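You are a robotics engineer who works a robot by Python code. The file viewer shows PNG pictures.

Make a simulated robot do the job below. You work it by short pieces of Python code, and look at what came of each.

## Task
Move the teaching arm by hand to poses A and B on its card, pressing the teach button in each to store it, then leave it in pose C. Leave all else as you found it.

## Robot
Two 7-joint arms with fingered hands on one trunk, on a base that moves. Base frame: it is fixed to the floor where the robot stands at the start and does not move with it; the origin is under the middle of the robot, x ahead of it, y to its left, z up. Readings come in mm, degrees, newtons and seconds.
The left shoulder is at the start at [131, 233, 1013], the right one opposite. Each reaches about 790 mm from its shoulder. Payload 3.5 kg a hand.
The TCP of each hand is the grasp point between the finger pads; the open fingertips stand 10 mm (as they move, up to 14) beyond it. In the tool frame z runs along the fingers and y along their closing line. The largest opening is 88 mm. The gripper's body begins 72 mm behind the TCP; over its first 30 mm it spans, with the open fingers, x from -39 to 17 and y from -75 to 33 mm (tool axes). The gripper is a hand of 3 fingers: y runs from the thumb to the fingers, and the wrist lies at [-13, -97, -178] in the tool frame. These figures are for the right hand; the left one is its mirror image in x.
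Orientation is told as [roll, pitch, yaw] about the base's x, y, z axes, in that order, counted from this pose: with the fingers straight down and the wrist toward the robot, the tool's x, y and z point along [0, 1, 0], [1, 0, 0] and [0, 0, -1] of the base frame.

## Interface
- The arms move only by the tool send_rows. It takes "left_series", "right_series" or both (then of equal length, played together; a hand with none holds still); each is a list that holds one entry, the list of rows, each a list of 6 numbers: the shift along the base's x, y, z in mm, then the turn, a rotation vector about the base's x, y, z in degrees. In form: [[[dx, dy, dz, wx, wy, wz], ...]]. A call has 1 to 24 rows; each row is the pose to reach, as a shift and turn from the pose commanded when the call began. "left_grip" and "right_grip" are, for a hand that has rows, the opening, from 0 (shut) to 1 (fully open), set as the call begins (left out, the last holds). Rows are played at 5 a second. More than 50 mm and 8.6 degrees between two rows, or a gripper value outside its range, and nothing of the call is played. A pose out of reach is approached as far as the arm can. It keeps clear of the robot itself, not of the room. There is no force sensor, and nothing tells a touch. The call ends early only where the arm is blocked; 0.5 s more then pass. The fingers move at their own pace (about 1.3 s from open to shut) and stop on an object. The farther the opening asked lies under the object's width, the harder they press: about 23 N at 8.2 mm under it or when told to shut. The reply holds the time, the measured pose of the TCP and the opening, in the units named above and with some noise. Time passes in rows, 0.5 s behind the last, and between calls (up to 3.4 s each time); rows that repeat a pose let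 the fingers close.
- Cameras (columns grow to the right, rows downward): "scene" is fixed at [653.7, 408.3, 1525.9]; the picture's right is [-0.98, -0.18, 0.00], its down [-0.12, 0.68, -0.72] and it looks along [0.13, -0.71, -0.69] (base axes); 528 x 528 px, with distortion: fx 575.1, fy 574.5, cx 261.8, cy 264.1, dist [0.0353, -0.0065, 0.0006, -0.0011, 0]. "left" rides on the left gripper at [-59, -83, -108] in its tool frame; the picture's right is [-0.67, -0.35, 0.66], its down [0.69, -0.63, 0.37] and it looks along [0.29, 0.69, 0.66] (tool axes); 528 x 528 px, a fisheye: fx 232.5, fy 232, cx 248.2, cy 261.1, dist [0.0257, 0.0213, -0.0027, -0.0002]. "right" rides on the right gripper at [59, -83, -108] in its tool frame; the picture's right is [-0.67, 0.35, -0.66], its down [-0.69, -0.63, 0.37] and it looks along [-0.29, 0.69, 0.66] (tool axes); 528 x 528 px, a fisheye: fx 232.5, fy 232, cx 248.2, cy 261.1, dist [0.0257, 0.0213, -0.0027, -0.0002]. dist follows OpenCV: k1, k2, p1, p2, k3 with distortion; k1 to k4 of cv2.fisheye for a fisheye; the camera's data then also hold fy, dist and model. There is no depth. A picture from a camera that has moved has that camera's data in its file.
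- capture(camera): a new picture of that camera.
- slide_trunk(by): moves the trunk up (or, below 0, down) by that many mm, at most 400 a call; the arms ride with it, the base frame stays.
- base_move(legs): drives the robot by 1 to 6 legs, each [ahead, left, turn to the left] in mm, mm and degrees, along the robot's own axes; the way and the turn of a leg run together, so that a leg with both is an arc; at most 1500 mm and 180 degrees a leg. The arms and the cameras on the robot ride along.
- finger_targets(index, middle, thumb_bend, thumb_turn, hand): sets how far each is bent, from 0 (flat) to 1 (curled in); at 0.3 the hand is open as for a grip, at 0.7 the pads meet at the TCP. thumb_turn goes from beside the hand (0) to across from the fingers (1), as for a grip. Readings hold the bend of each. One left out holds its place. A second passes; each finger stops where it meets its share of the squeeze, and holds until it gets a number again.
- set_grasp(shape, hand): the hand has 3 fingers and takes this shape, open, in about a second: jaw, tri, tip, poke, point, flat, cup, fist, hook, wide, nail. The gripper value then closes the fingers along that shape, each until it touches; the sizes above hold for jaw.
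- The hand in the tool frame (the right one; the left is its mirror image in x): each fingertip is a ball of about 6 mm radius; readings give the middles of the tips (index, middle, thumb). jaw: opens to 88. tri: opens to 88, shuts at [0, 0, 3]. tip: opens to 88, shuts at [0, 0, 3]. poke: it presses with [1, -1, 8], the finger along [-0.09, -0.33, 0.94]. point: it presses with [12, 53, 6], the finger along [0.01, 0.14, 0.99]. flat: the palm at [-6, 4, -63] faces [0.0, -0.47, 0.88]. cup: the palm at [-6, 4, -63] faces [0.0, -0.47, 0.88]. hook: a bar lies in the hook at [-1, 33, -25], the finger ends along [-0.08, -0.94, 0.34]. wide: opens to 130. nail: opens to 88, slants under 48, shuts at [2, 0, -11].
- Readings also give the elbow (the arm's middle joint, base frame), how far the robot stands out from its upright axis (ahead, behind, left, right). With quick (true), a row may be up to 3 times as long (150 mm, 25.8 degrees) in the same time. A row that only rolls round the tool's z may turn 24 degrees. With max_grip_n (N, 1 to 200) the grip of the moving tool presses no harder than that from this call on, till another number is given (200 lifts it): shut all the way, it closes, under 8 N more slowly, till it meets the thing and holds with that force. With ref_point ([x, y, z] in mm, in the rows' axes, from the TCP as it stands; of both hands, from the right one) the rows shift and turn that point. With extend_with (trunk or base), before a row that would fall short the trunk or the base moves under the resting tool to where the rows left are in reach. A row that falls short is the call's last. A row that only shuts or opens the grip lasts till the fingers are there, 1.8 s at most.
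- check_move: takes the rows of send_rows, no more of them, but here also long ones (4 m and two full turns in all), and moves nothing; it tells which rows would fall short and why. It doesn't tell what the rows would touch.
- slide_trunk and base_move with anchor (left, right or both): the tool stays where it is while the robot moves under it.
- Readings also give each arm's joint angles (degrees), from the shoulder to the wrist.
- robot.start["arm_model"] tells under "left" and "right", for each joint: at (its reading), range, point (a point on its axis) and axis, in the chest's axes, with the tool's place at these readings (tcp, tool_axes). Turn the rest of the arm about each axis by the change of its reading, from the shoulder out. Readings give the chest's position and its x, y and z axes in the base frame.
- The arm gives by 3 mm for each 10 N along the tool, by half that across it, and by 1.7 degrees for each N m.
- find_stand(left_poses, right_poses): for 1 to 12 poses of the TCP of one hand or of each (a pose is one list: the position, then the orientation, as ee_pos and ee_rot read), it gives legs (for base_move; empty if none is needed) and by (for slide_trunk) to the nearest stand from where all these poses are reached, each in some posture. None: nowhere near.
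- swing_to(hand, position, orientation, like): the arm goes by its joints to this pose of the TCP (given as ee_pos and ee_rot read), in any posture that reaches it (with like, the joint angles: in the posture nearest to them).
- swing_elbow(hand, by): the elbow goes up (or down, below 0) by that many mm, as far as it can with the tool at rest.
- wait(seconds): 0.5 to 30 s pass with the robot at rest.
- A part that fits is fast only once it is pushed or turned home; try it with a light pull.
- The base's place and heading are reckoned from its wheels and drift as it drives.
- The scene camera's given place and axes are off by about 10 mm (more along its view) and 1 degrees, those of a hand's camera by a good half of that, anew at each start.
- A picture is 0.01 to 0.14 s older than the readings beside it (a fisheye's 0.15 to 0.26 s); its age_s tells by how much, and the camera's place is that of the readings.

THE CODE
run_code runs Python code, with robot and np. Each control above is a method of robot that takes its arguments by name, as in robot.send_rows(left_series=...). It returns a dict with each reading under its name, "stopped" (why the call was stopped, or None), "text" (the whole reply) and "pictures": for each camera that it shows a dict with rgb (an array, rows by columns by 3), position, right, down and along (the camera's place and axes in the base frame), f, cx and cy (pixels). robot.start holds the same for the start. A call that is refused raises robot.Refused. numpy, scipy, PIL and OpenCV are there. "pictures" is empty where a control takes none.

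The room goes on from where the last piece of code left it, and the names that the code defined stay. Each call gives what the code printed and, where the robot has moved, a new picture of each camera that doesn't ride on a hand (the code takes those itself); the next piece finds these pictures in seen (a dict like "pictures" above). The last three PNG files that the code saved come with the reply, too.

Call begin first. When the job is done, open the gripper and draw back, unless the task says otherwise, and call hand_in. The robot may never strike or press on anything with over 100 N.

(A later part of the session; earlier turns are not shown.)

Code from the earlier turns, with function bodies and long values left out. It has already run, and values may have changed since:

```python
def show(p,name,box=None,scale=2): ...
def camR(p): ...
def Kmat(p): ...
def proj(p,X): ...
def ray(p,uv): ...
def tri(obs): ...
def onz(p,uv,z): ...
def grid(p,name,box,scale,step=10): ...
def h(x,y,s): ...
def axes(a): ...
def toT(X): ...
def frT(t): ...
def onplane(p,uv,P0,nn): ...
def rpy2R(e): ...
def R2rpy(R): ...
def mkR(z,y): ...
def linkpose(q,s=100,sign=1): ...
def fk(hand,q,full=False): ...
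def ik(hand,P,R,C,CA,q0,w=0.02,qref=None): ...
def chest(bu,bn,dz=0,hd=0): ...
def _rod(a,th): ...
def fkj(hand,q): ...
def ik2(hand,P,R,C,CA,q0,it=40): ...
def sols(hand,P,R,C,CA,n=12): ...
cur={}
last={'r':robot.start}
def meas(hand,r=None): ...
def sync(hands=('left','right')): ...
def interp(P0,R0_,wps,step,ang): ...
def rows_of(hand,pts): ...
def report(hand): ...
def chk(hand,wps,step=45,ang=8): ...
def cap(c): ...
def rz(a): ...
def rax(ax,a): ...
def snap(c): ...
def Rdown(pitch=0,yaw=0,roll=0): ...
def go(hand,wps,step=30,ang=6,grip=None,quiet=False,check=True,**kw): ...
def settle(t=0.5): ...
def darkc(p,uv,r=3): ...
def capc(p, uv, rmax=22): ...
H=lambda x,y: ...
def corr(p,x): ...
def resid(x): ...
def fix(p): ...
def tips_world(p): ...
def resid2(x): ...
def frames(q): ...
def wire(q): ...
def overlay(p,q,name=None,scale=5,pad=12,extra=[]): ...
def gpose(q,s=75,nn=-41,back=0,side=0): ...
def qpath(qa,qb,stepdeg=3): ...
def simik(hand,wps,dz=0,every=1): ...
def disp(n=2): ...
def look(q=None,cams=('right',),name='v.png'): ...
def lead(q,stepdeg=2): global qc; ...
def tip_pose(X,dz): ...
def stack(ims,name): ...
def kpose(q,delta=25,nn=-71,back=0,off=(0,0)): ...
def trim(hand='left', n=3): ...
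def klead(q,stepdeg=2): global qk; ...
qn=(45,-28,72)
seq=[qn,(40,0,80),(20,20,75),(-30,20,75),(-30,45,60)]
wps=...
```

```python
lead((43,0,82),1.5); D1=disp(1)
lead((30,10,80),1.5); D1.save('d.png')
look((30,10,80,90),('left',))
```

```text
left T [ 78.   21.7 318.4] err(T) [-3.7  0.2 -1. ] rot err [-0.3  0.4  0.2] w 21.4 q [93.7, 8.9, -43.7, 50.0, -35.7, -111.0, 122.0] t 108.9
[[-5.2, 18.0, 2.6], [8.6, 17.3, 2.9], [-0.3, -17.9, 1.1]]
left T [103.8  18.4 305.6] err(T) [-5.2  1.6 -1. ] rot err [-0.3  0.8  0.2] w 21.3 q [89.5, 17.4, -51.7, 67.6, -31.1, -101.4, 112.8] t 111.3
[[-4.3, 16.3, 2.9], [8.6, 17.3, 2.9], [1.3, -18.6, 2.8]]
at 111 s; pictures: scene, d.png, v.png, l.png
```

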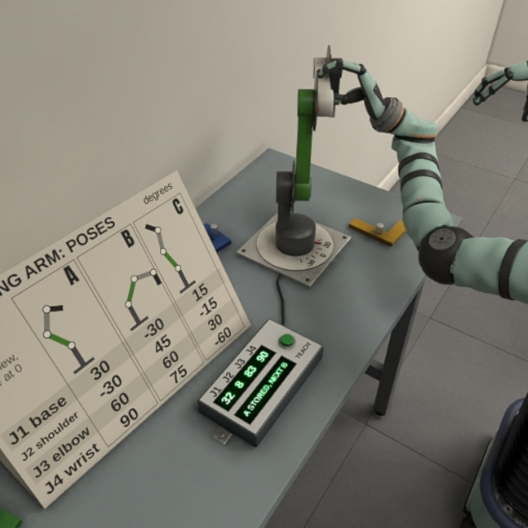

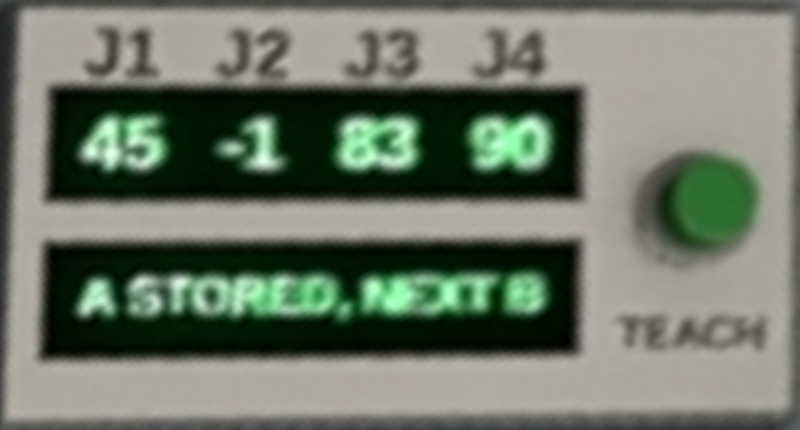

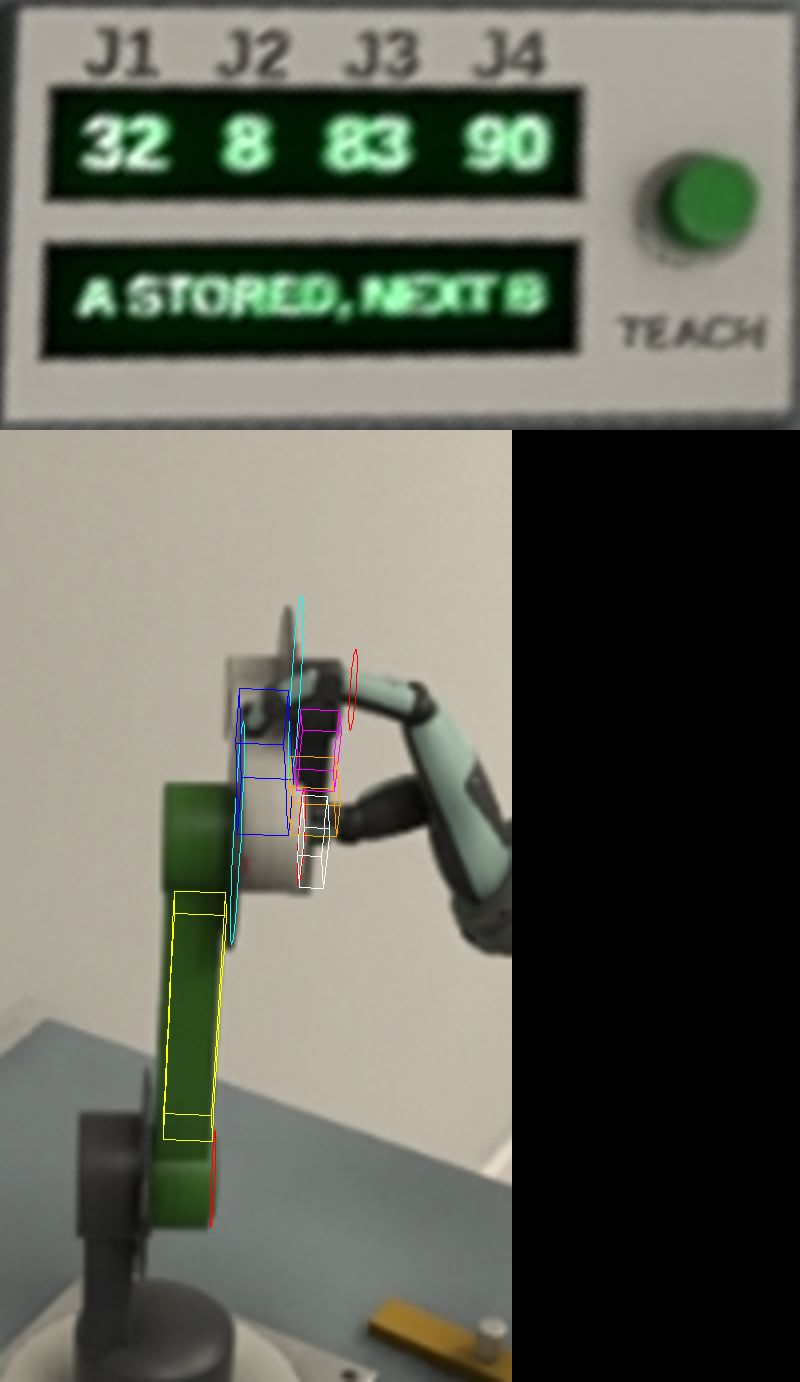

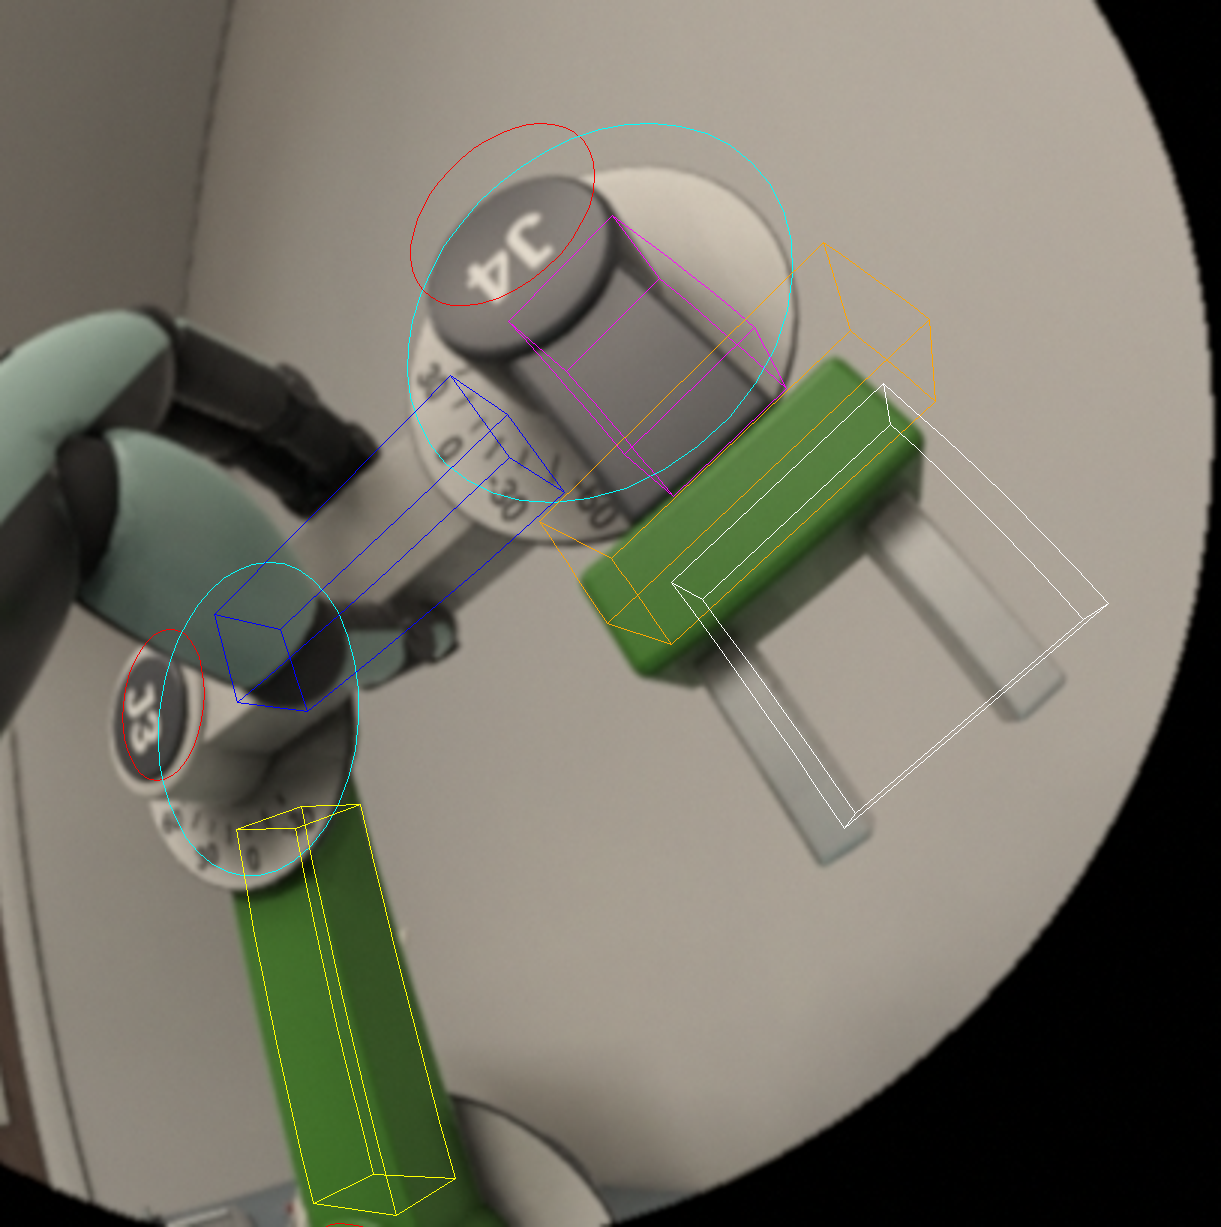

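```python
lead((0,22,74),2); D1=disp(1)
lead((-28,35,66),2); D1.save('d.png')
look((-28,35,66,90),('left',))
```

```text
left T [128.2 -39.6 287.7] err(T) [-6.3  0.4 -1.8] rot err [0.4 0.6 0.4] w 20.6 q [83.6, 38.1, -60.6, 100.3, -28.6, -83.8, 112.6] t 114.8
[[-4.8, 16.7, 3.0], [8.6, 17.3, 2.9], [1.3, -18.6, 2.8]]
left T [ 121.6 -112.2  263.6] err(T) [-5.4  0.7 -2.2] rot err [0.7 0.  0.6] w 20.7 q [80.6, 58.4, -67.9, 116.3, -47.6, -63.0, 132.6] t 118.0
[[-4.8, 16.7, 3.0], [8.6, 17.3, 2.9], [0.3, -18.7, 2.2]]
at 118 s; pictures: scene, d.png, v.png, l.png
```

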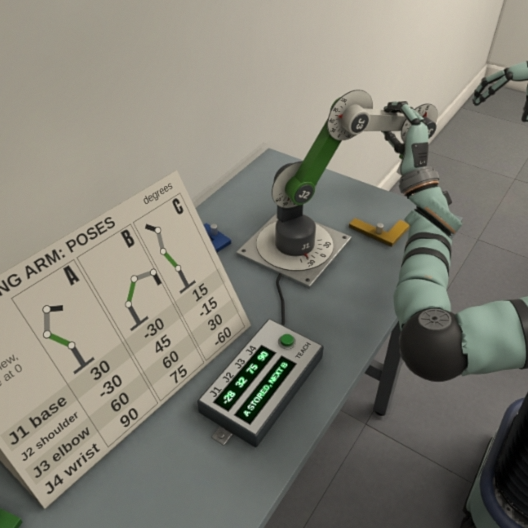

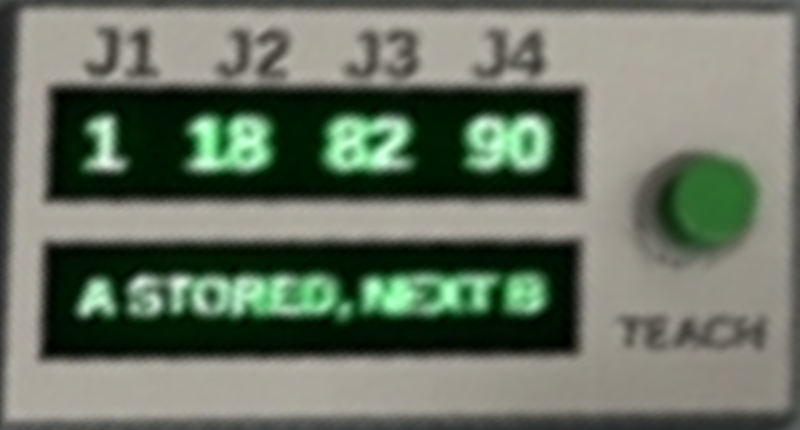

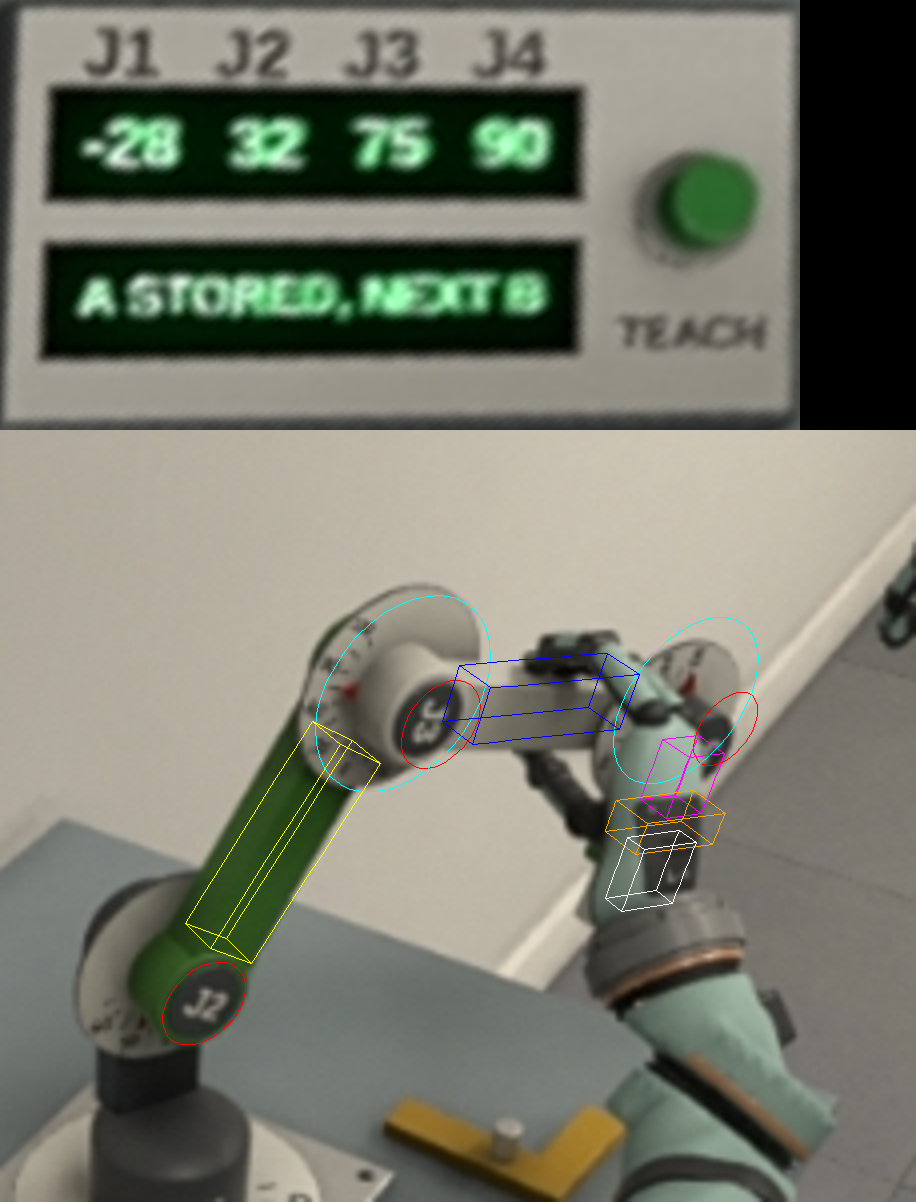

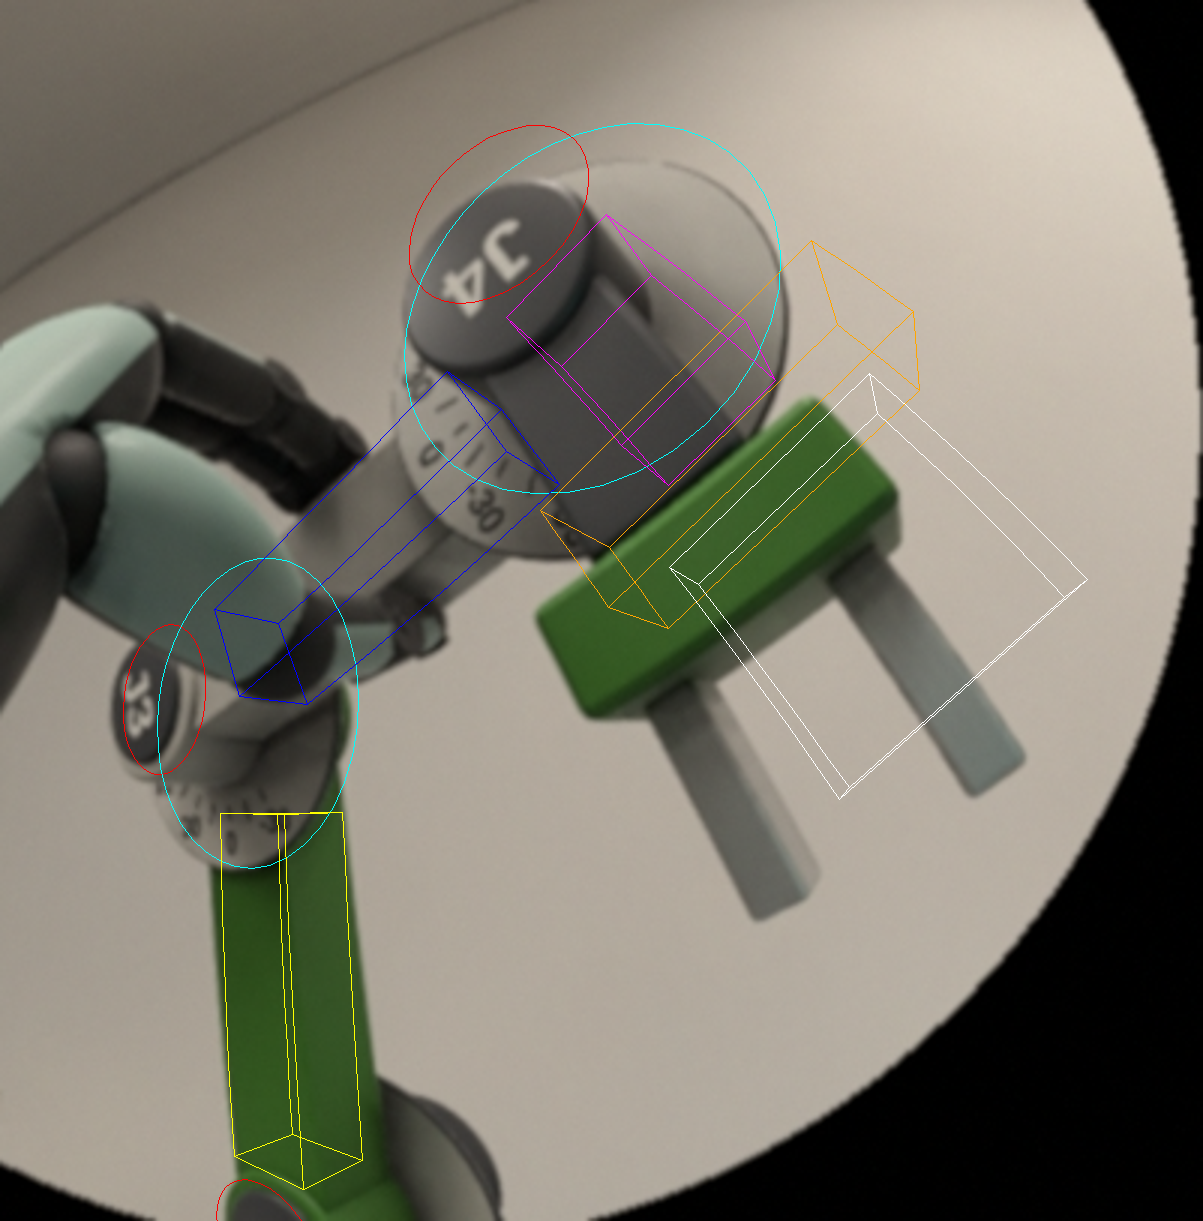

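```python
qn=(-28,32,75)
go('left',[gpose(qn,s=77,nn=-40,side=-1)],step=2,ang=1.5); D1=disp(1)
go('left',[cur['left']]*2,grip=0.62); D2=disp(1)
stack([D1,D2],'d.png')
look(qn+(90,),('left',))
```

```text
left T [ 118.9 -109.8  263.8] err(T) [-2.  -0.3  1.6] rot err [0.2 0.  0. ] w 21.4 q [81.8, 60.7, -69.7, 115.3, -52.6, -59.5, 133.0] t 119.0
left T [ 118.9 -110.2  261.9] err(T) [-1.9 -0.7 -0.3] rot err [0.3 0.2 0.1] w 54.8 q [81.7, 60.7, -69.5, 115.4, -52.4, -59.5, 133.1] t 120.5
at 121 s; pictures: scene, d.png, v.png, l.png
```

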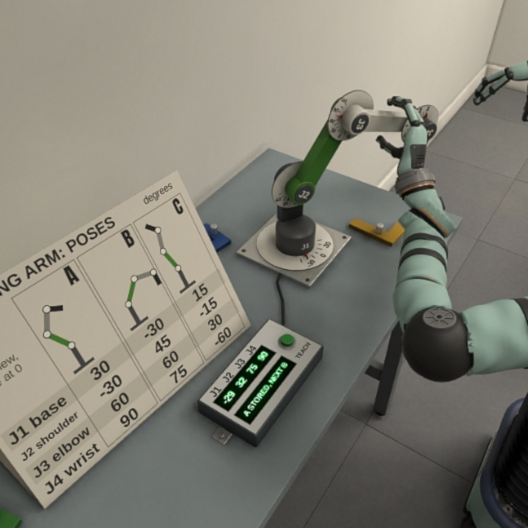

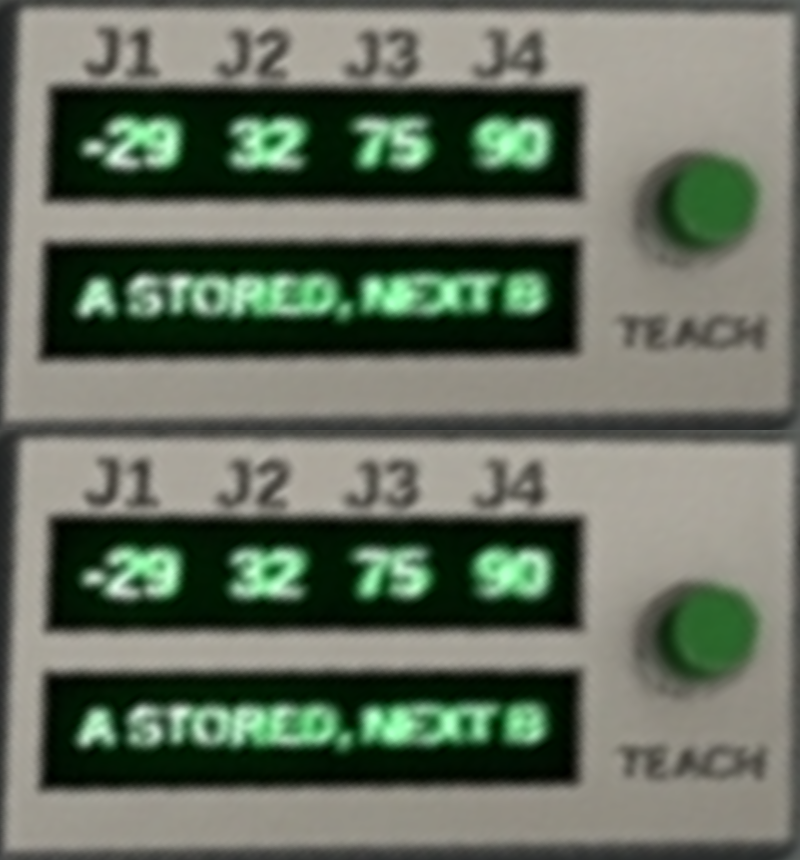

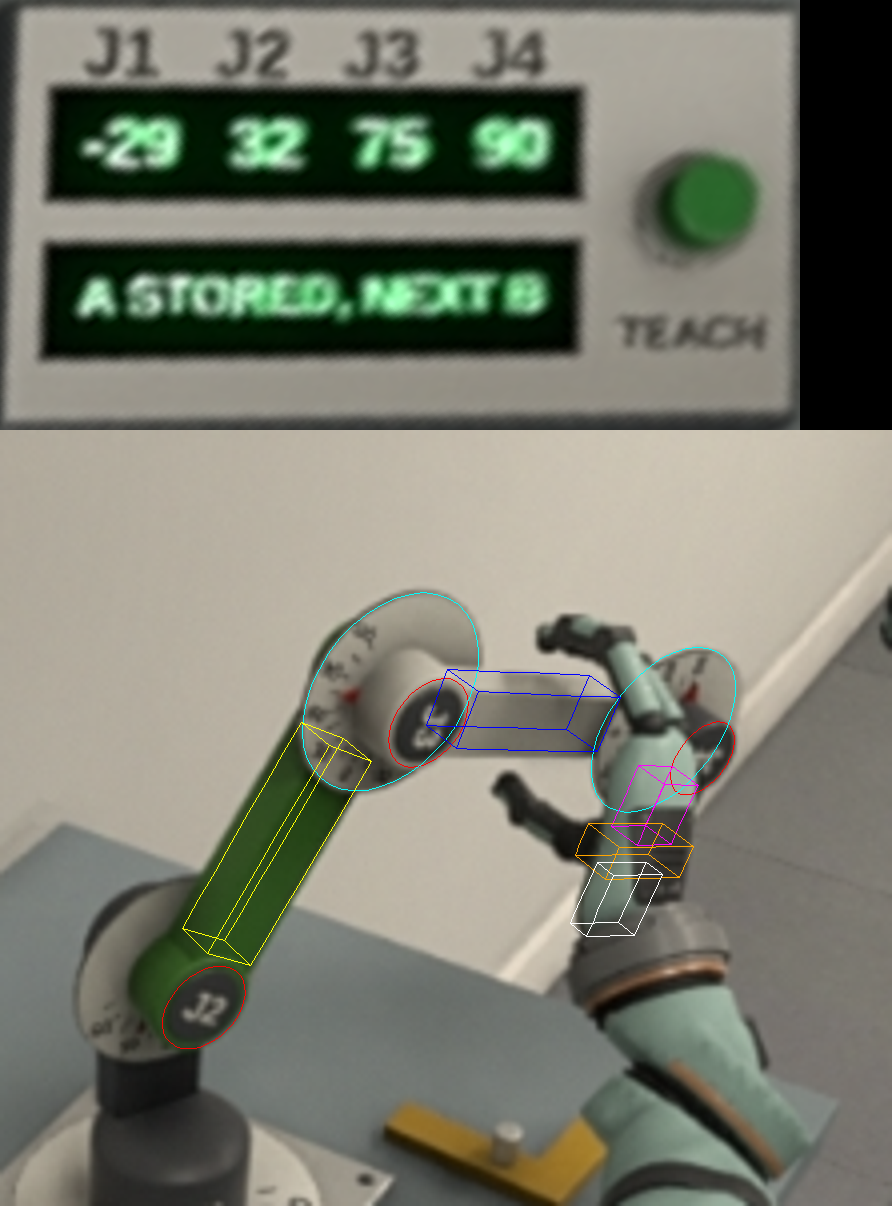

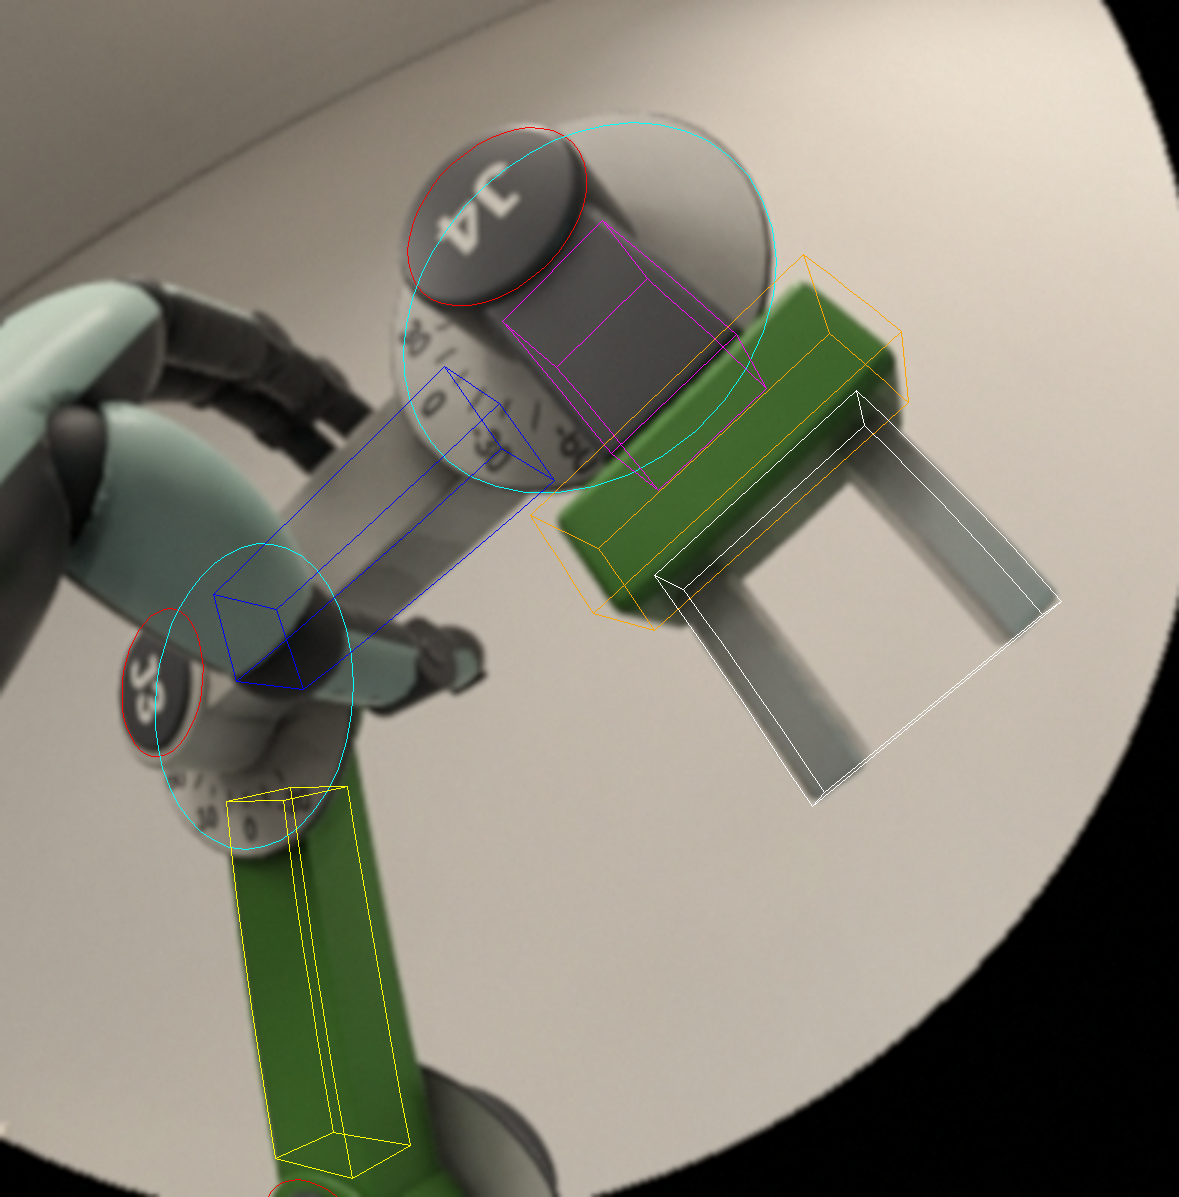

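```python
qn=(-28.7,32,75); GP=dict(s=75,nn=-40,side=-0.5); qc=np.array(qn,float)
trim(n=1)
go('left',[gpose(qn,**GP)],grip=0.38)
go('left',[cur['left']]*3,grip=0.0); print(last['r']['left_fingertips'])
lead((-29,32,60),1.5); D1=disp(1)
lead((-30,42,60),1.5); D2=disp(1)
stack([D1,D2],'d.png')
```

```text
left T [ 117.5 -110.2  262.4] err(T) [-0.4 -0.  -0.9] rot err [ 0.3 -0.1  0. ] w 39.4 q [81.8, 61.2, -69.6, 115.1, -53.7, -58.9, 134.1] t 121.7
left T [ 118.  -110.4  262.4] err(T) [ 0.1 -0.2 -0.9] rot err [ 0.3 -0.1  0.2] w 24.0 q [81.8, 61.1, -69.7, 115.1, -53.8, -58.9, 134.1] t 123.0
[[-3.5, 19.1, 3.4], [9.2, 18.6, 3.2], [0.1, -17.4, 2.4]]
left T [ 118.8 -111.9  282.4] err(T) [-1.5  0.5 -0.2] rot err [0.  0.  0.3] w 21.7 q [78.6, 56.8, -63.2, 117.5, -42.7, -65.2, 136.0] t 125.6
[[-5.0, 16.5, 3.1], [9.0, 18.6, 2.7], [-0.4, -18.4, 2.1]]
left T [ 134.3 -124.1  251.5] err(T) [-1.9  0.7 -1.3] rot err [-0.2 -0.  -0. ] w 21.7 q [79.8, 57.1, -69.4, 116.6, -51.3, -63.5, 134.6] t 127.2
[[-5.0, 16.5, 3.1], [9.0, 18.6, 2.7], [-0.4, -18.1, 1.3]]
at 127 s; pictures: scene, d.png
```

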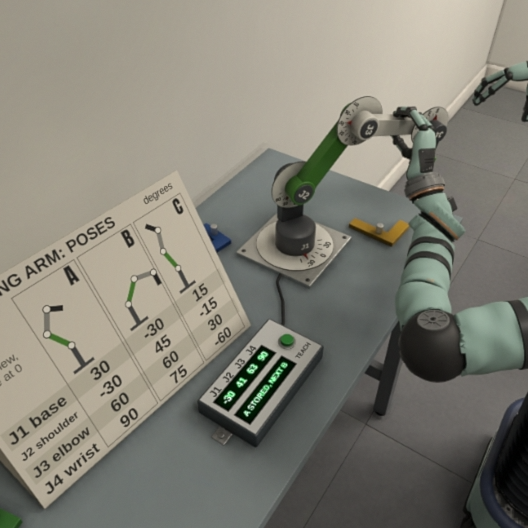

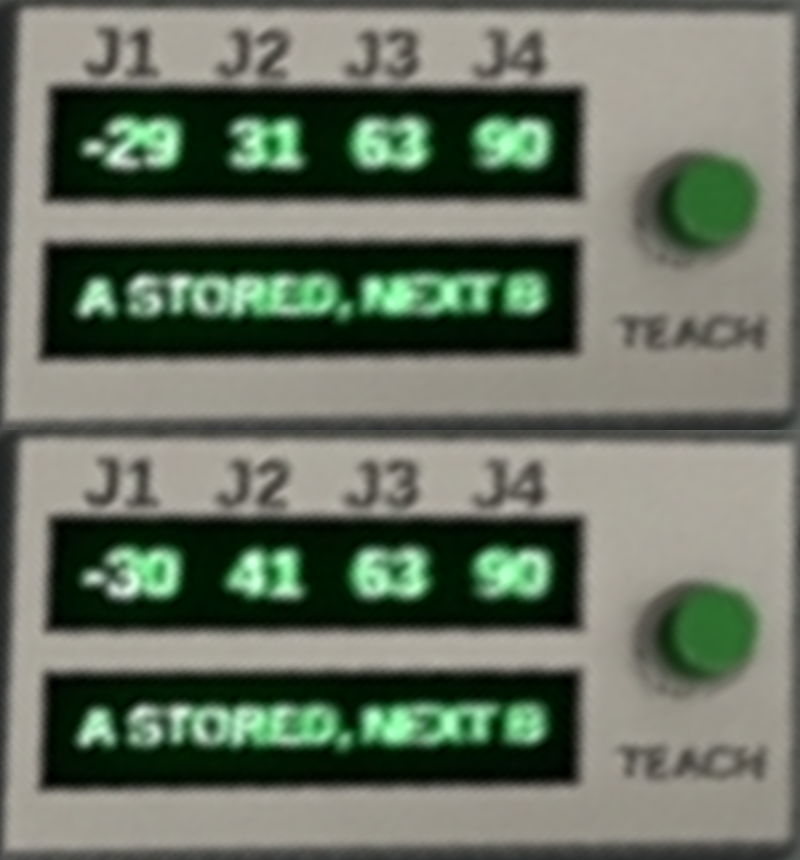

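```python
lead((-30,42,56.8),1); D1=disp(1)
lead((-30,45.5,57.3),1); D2=disp(1)
stack([D1,D2],'d.png')
```

```text
left T [ 135.5 -122.5  257.2] err(T) [-1.3  2.7  0.3] rot err [ 0.1 -0.2  0.5] w 21.8 q [79.0, 56.1, -67.9, 117.0, -49.0, -64.5, 134.4] t 128.3
[[-5.0, 16.5, 3.1], [9.0, 18.6, 2.7], [-0.4, -18.1, 1.3]]
left T [ 141.2 -126.2  245.8] err(T) [-0.9  2.   0.8] rot err [-0.3  0.1  0.3] w 22.1 q [79.0, 55.8, -69.6, 116.3, -52.0, -63.7, 133.2] t 129.5
[[-5.0, 16.5, 3.1], [9.0, 18.6, 2.7], [-0.4, -18.1, 1.3]]
at 129 s; pictures: scene, d.png
```

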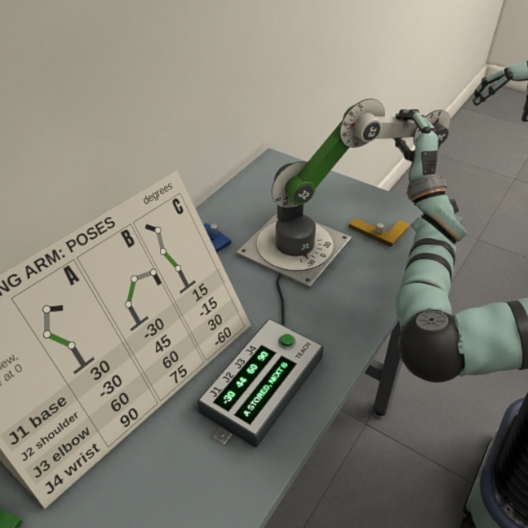

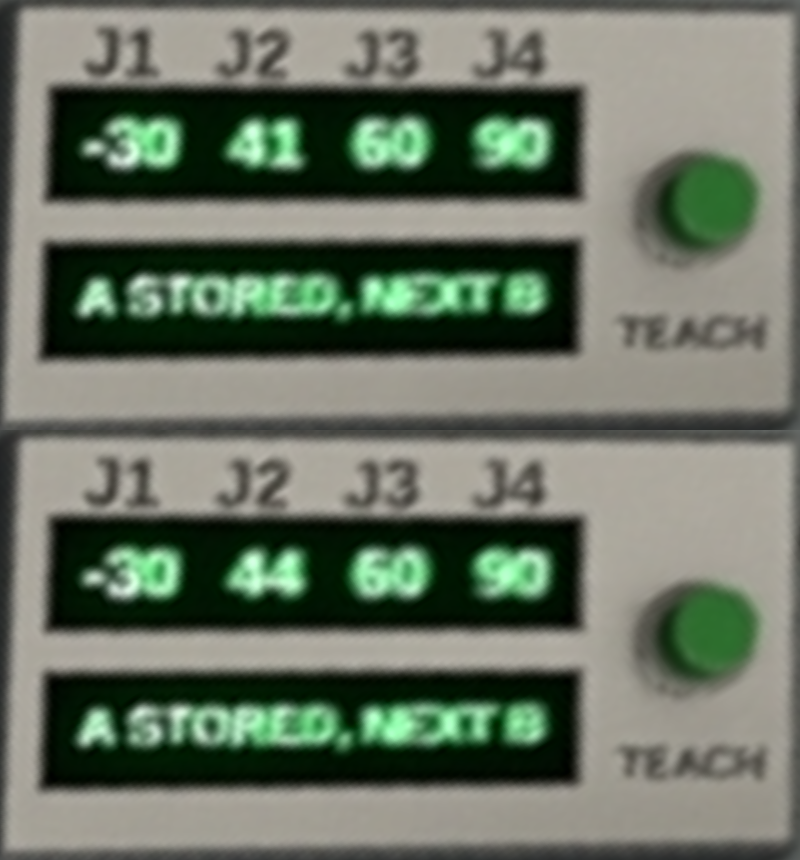

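```python
lead((-30,46.3,57.3),1); D1=disp(1)
go('left',[cur['left']]*2,grip=0.62); D2=disp(1)
stack([D1,D2],'d.png')
qn=(-30,45,60,90)
wps=[gpose(qn[:3],back=75),kpose(qn,back=40),kpose(qn)]+[kpose((-30,45,60,j)) for j in (75,45,15,-15,-45,-60)]+[kpose((-30,45,60,-60),back=40)]
simik('left',wps); chk('left',wps)
```

```text
left T [ 142.1 -127.5  243.6] err(T) [-1.2  1.4  1.2] rot err [ 0.  -0.1  0.1] w 22.1 q [79.2, 56.0, -70.1, 116.2, -52.9, -63.1, 133.0] t 130.2
[[-5.0, 16.5, 3.1], [9.0, 18.6, 2.7], [-0.4, -18.1, 1.3]]
left T [ 144.  -128.6  242.4] err(T) [ 0.8  0.2 -0. ] rot err [ 0.2 -0.1 -0.1] w 53.9 q [79.1, 55.9, -70.1, 116.2, -52.9, -63.1, 132.9] t 131.8
[ 103. -193.  244.] [ 71.  66. -68. 131. -54. -66. 130.] err 0.0 marg 13 elbow [-295. -405.  193.]
[ 160. -220.  227.] [101.  74. -88. 135. -49. -32.  71.] err 0.0 marg 9 elbow [-286. -388.  305.]
[ 180. -186.  227.] [101.  68. -86. 126. -51. -29.  72.] err 0.0 marg 18 elbow [-266. -367.  295.]
[ 180. -186.  227.] [ 89.  65. -77. 126. -56. -34.  84.] err 0.0 marg 18 elbow [-267. -367.  248.]
[ 180. -186.  227.] [ 73.  54. -65. 124. -58. -47. 103.] err 0.0 marg 20 elbow [-249. -373.  163.]
[ 180. -186.  227.] [ 61.  41. -57. 123. -55. -59. 116.] err 0.0 marg 21 elbow [-207. -391.   85.]
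[ 180. -186.  227.] [ 52.  24. -50. 122. -51. -68. 126.] err 0.0 marg 22 elbow [-141. -423.   21.]
[ 180. -186.  227.] [ 46.   7. -44. 122. -44. -77. 135.] err 0.0 marg 22 elbow [ -61. -462.  -12.]
[ 180. -186.  227.] [ 44.  -1. -41. 122. -40. -83. 140.] err 0.0 marg 22 elbow [ -23. -476.  -15.]
[ 160. -220.  227.] [ 40.   1. -45. 130. -39. -87. 139.] err 0.0 marg 14 elbow [ -39. -494.  -26.]
every row is in reach
left fingertips at the last pose, as now bent (base frame): [[500.0, -501.0, 985.0], [503.0, -498.0, 971.0], [450.0, -537.0, 957.0]]
at 132 s; pictures: scene, d.png
```

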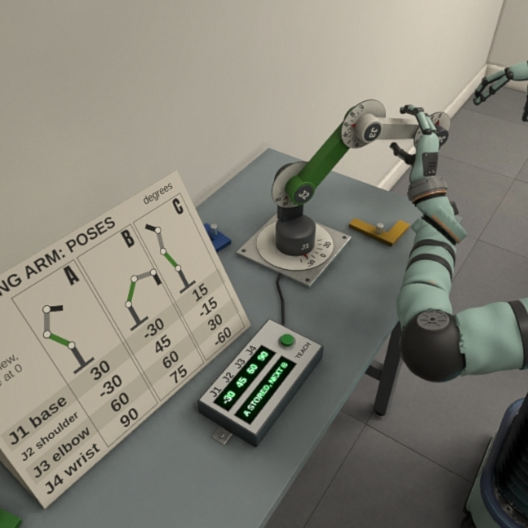

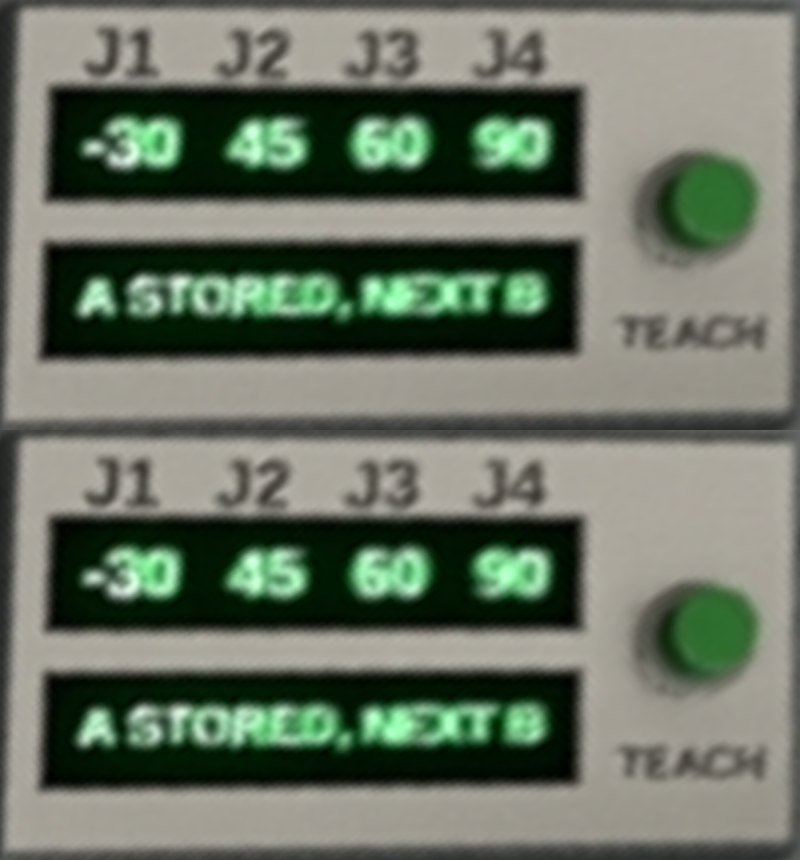

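```python
sync(['right']); go('right',[(frT((430,-220,230)),Rdown(20,30))])
go('left',[gpose(qn[:3],back=75)],step=15,grip=0.68)
go('left',[kpose(qn,back=40)],step=15,ang=7)
trim(n=1)
go('left',[kpose(qn,back=20,nn=-69.5)],step=10); settle()
look(qn,('left','right'))
```

```text
right T [ 430.7 -220.   233.2] err(T) [0.7 0.  3.2] rot err [ 0.1  0.4 -0.1] w 87.5 q [7.9, 98.7, 31.6, 127.7, -103.6, 54.1, -172.6] t 133.2
left T [ 102.4 -193.   244.2] err(T) [-0.3  0.2  0.5] rot err [0.1 0.1 0.1] w 58.9 q [74.3, 67.4, -70.5, 132.5, -51.3, -68.0, 130.0] t 134.8
left T [ 159.6 -220.8  226.3] err(T) [-0.  -0.5 -0.6] rot err [ 0.2 -0.4  0.1] w 58.9 q [106.8, 73.2, -94.2, 135.5, -47.9, -35.7, 72.7] t 137.3
left T [ 171.2 -199.9  227.4] err(T) [0.8 1.8 0.5] rot err [0.1 0.3 0. ] w 58.9 q [106.5, 69.9, -92.5, 130.9, -48.5, -33.9, 74.1] t 139.1
at 140 s; pictures: scene, v.png, l.png, r.png
```

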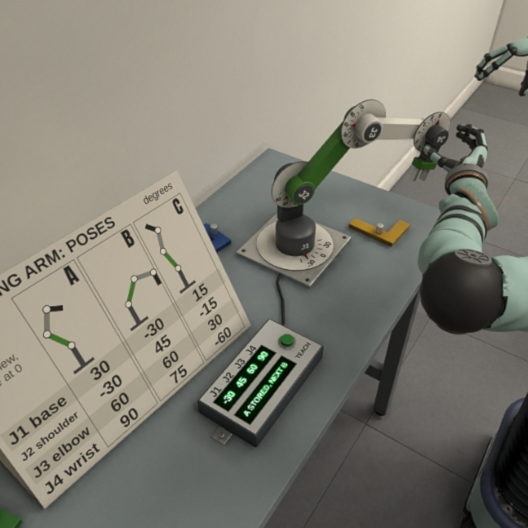

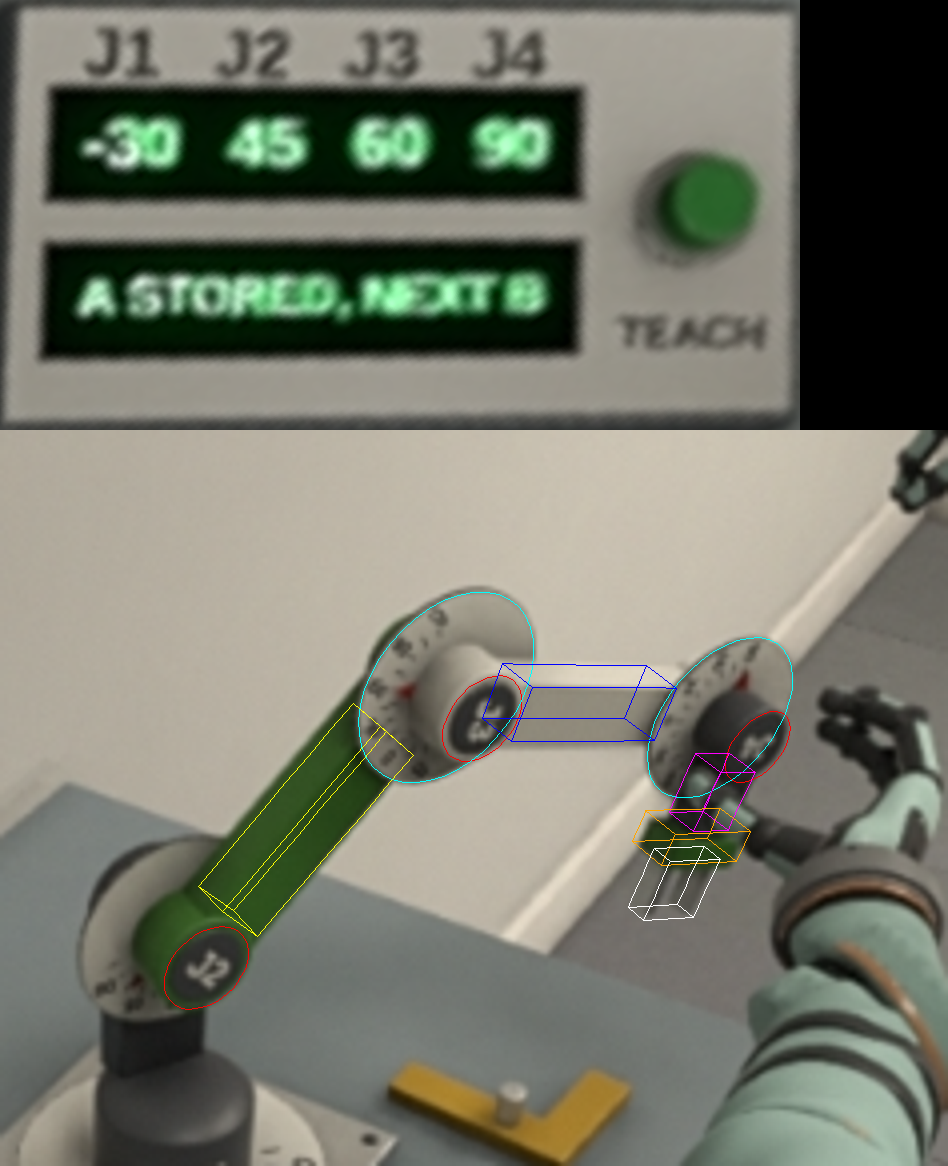

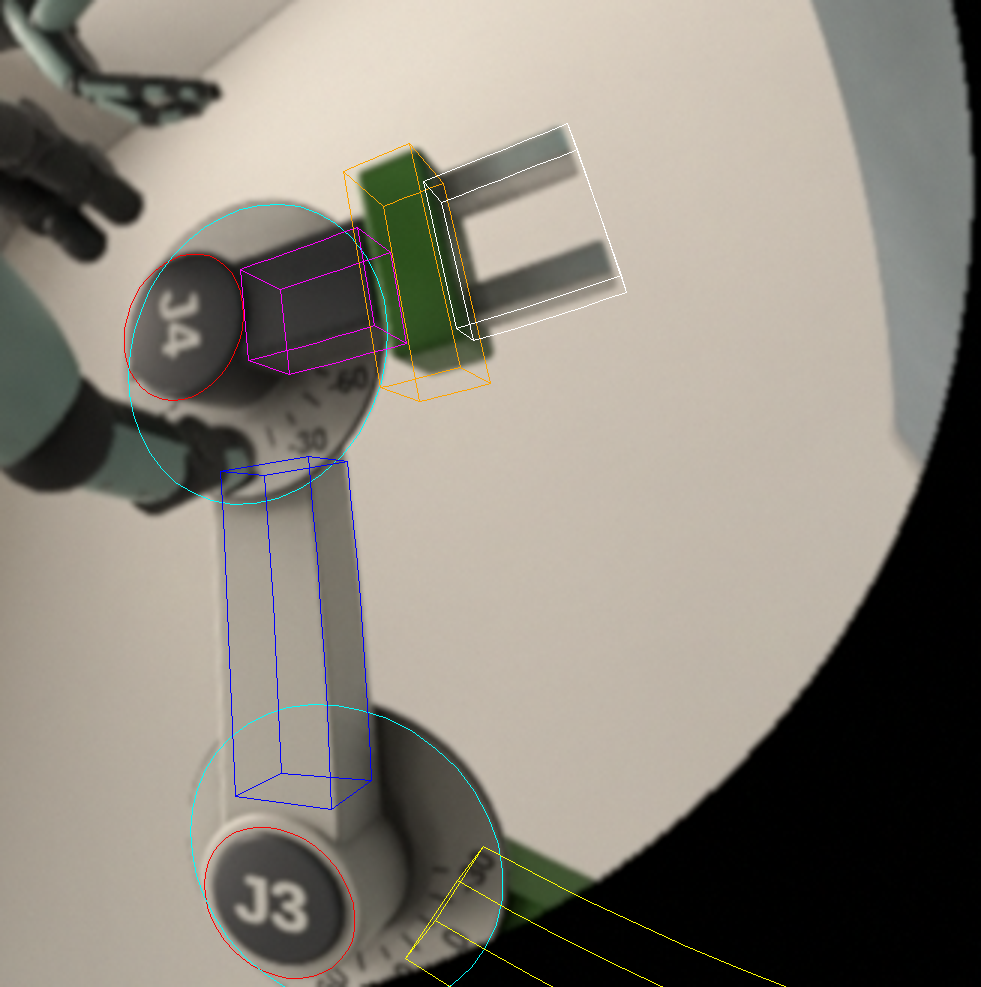

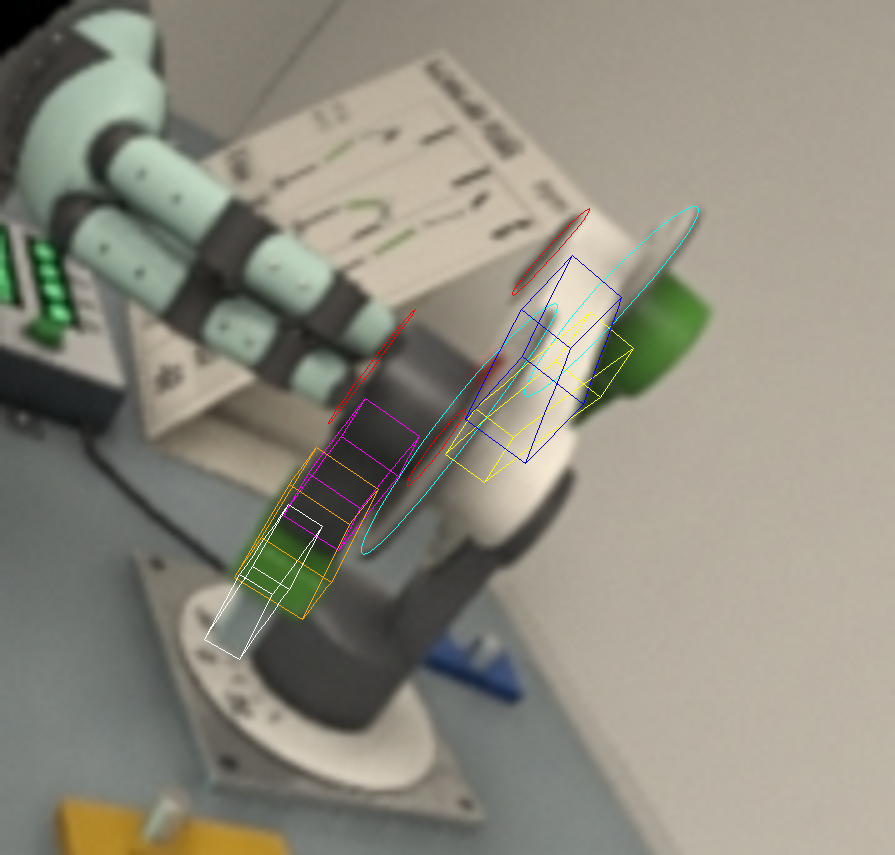

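```python
KP=dict(off=(-0.5,1.0),nn=-70)
trim(n=1)
go('left',[kpose(qn,**KP)],step=6)
go('left',[cur['left']],grip=0.46)
go('left',[cur['left']]*3,grip=0.0); print(last['r']['left_fingertips']); D1=disp(1)
qk=np.array(qn,float)
klead((-30,45,60,80),1.5); D1.save('d.png')
look((-30,45,60,80),('left',))
```

```text
left T [ 181.7 -186.9  226.9] err(T) [ 0.6 -1.5  0.3] rot err [-0.1 -0.3 -0. ] w 58.9 q [105.9, 67.1, -91.5, 127.2, -49.9, -33.0, 74.6] t 141.0
left T [ 181.7 -187.1  227.1] err(T) [ 0.6 -1.8  0.5] rot err [-0.1 -0.3  0.1] w 40.5 q [106.0, 67.2, -91.6, 127.3, -49.8, -33.1, 74.6] t 142.3
left T [ 181.8 -187.   226.7] err(T) [ 0.8 -1.7  0.1] rot err [-0.1 -0.3 -0. ] w 24.6 q [106.0, 67.1, -91.6, 127.2, -49.8, -33.0, 74.6] t 143.8
[[-5.1, 18.6, 3.8], [10.5, 17.8, 2.5], [0.2, -22.0, 2.8]]
left T [ 181.6 -187.   225.8] err(T) [ 0.6 -1.6 -1. ] rot err [-0.  -0.1  0. ] w 22.8 q [99.1, 65.6, -87.2, 126.5, -53.4, -37.9, 84.2] t 145.6
[[-4.3, 20.1, 3.7], [10.5, 17.8, 2.5], [0.8, -21.2, 2.0]]
at 146 s; pictures: scene, d.png, v.png, l.png
```

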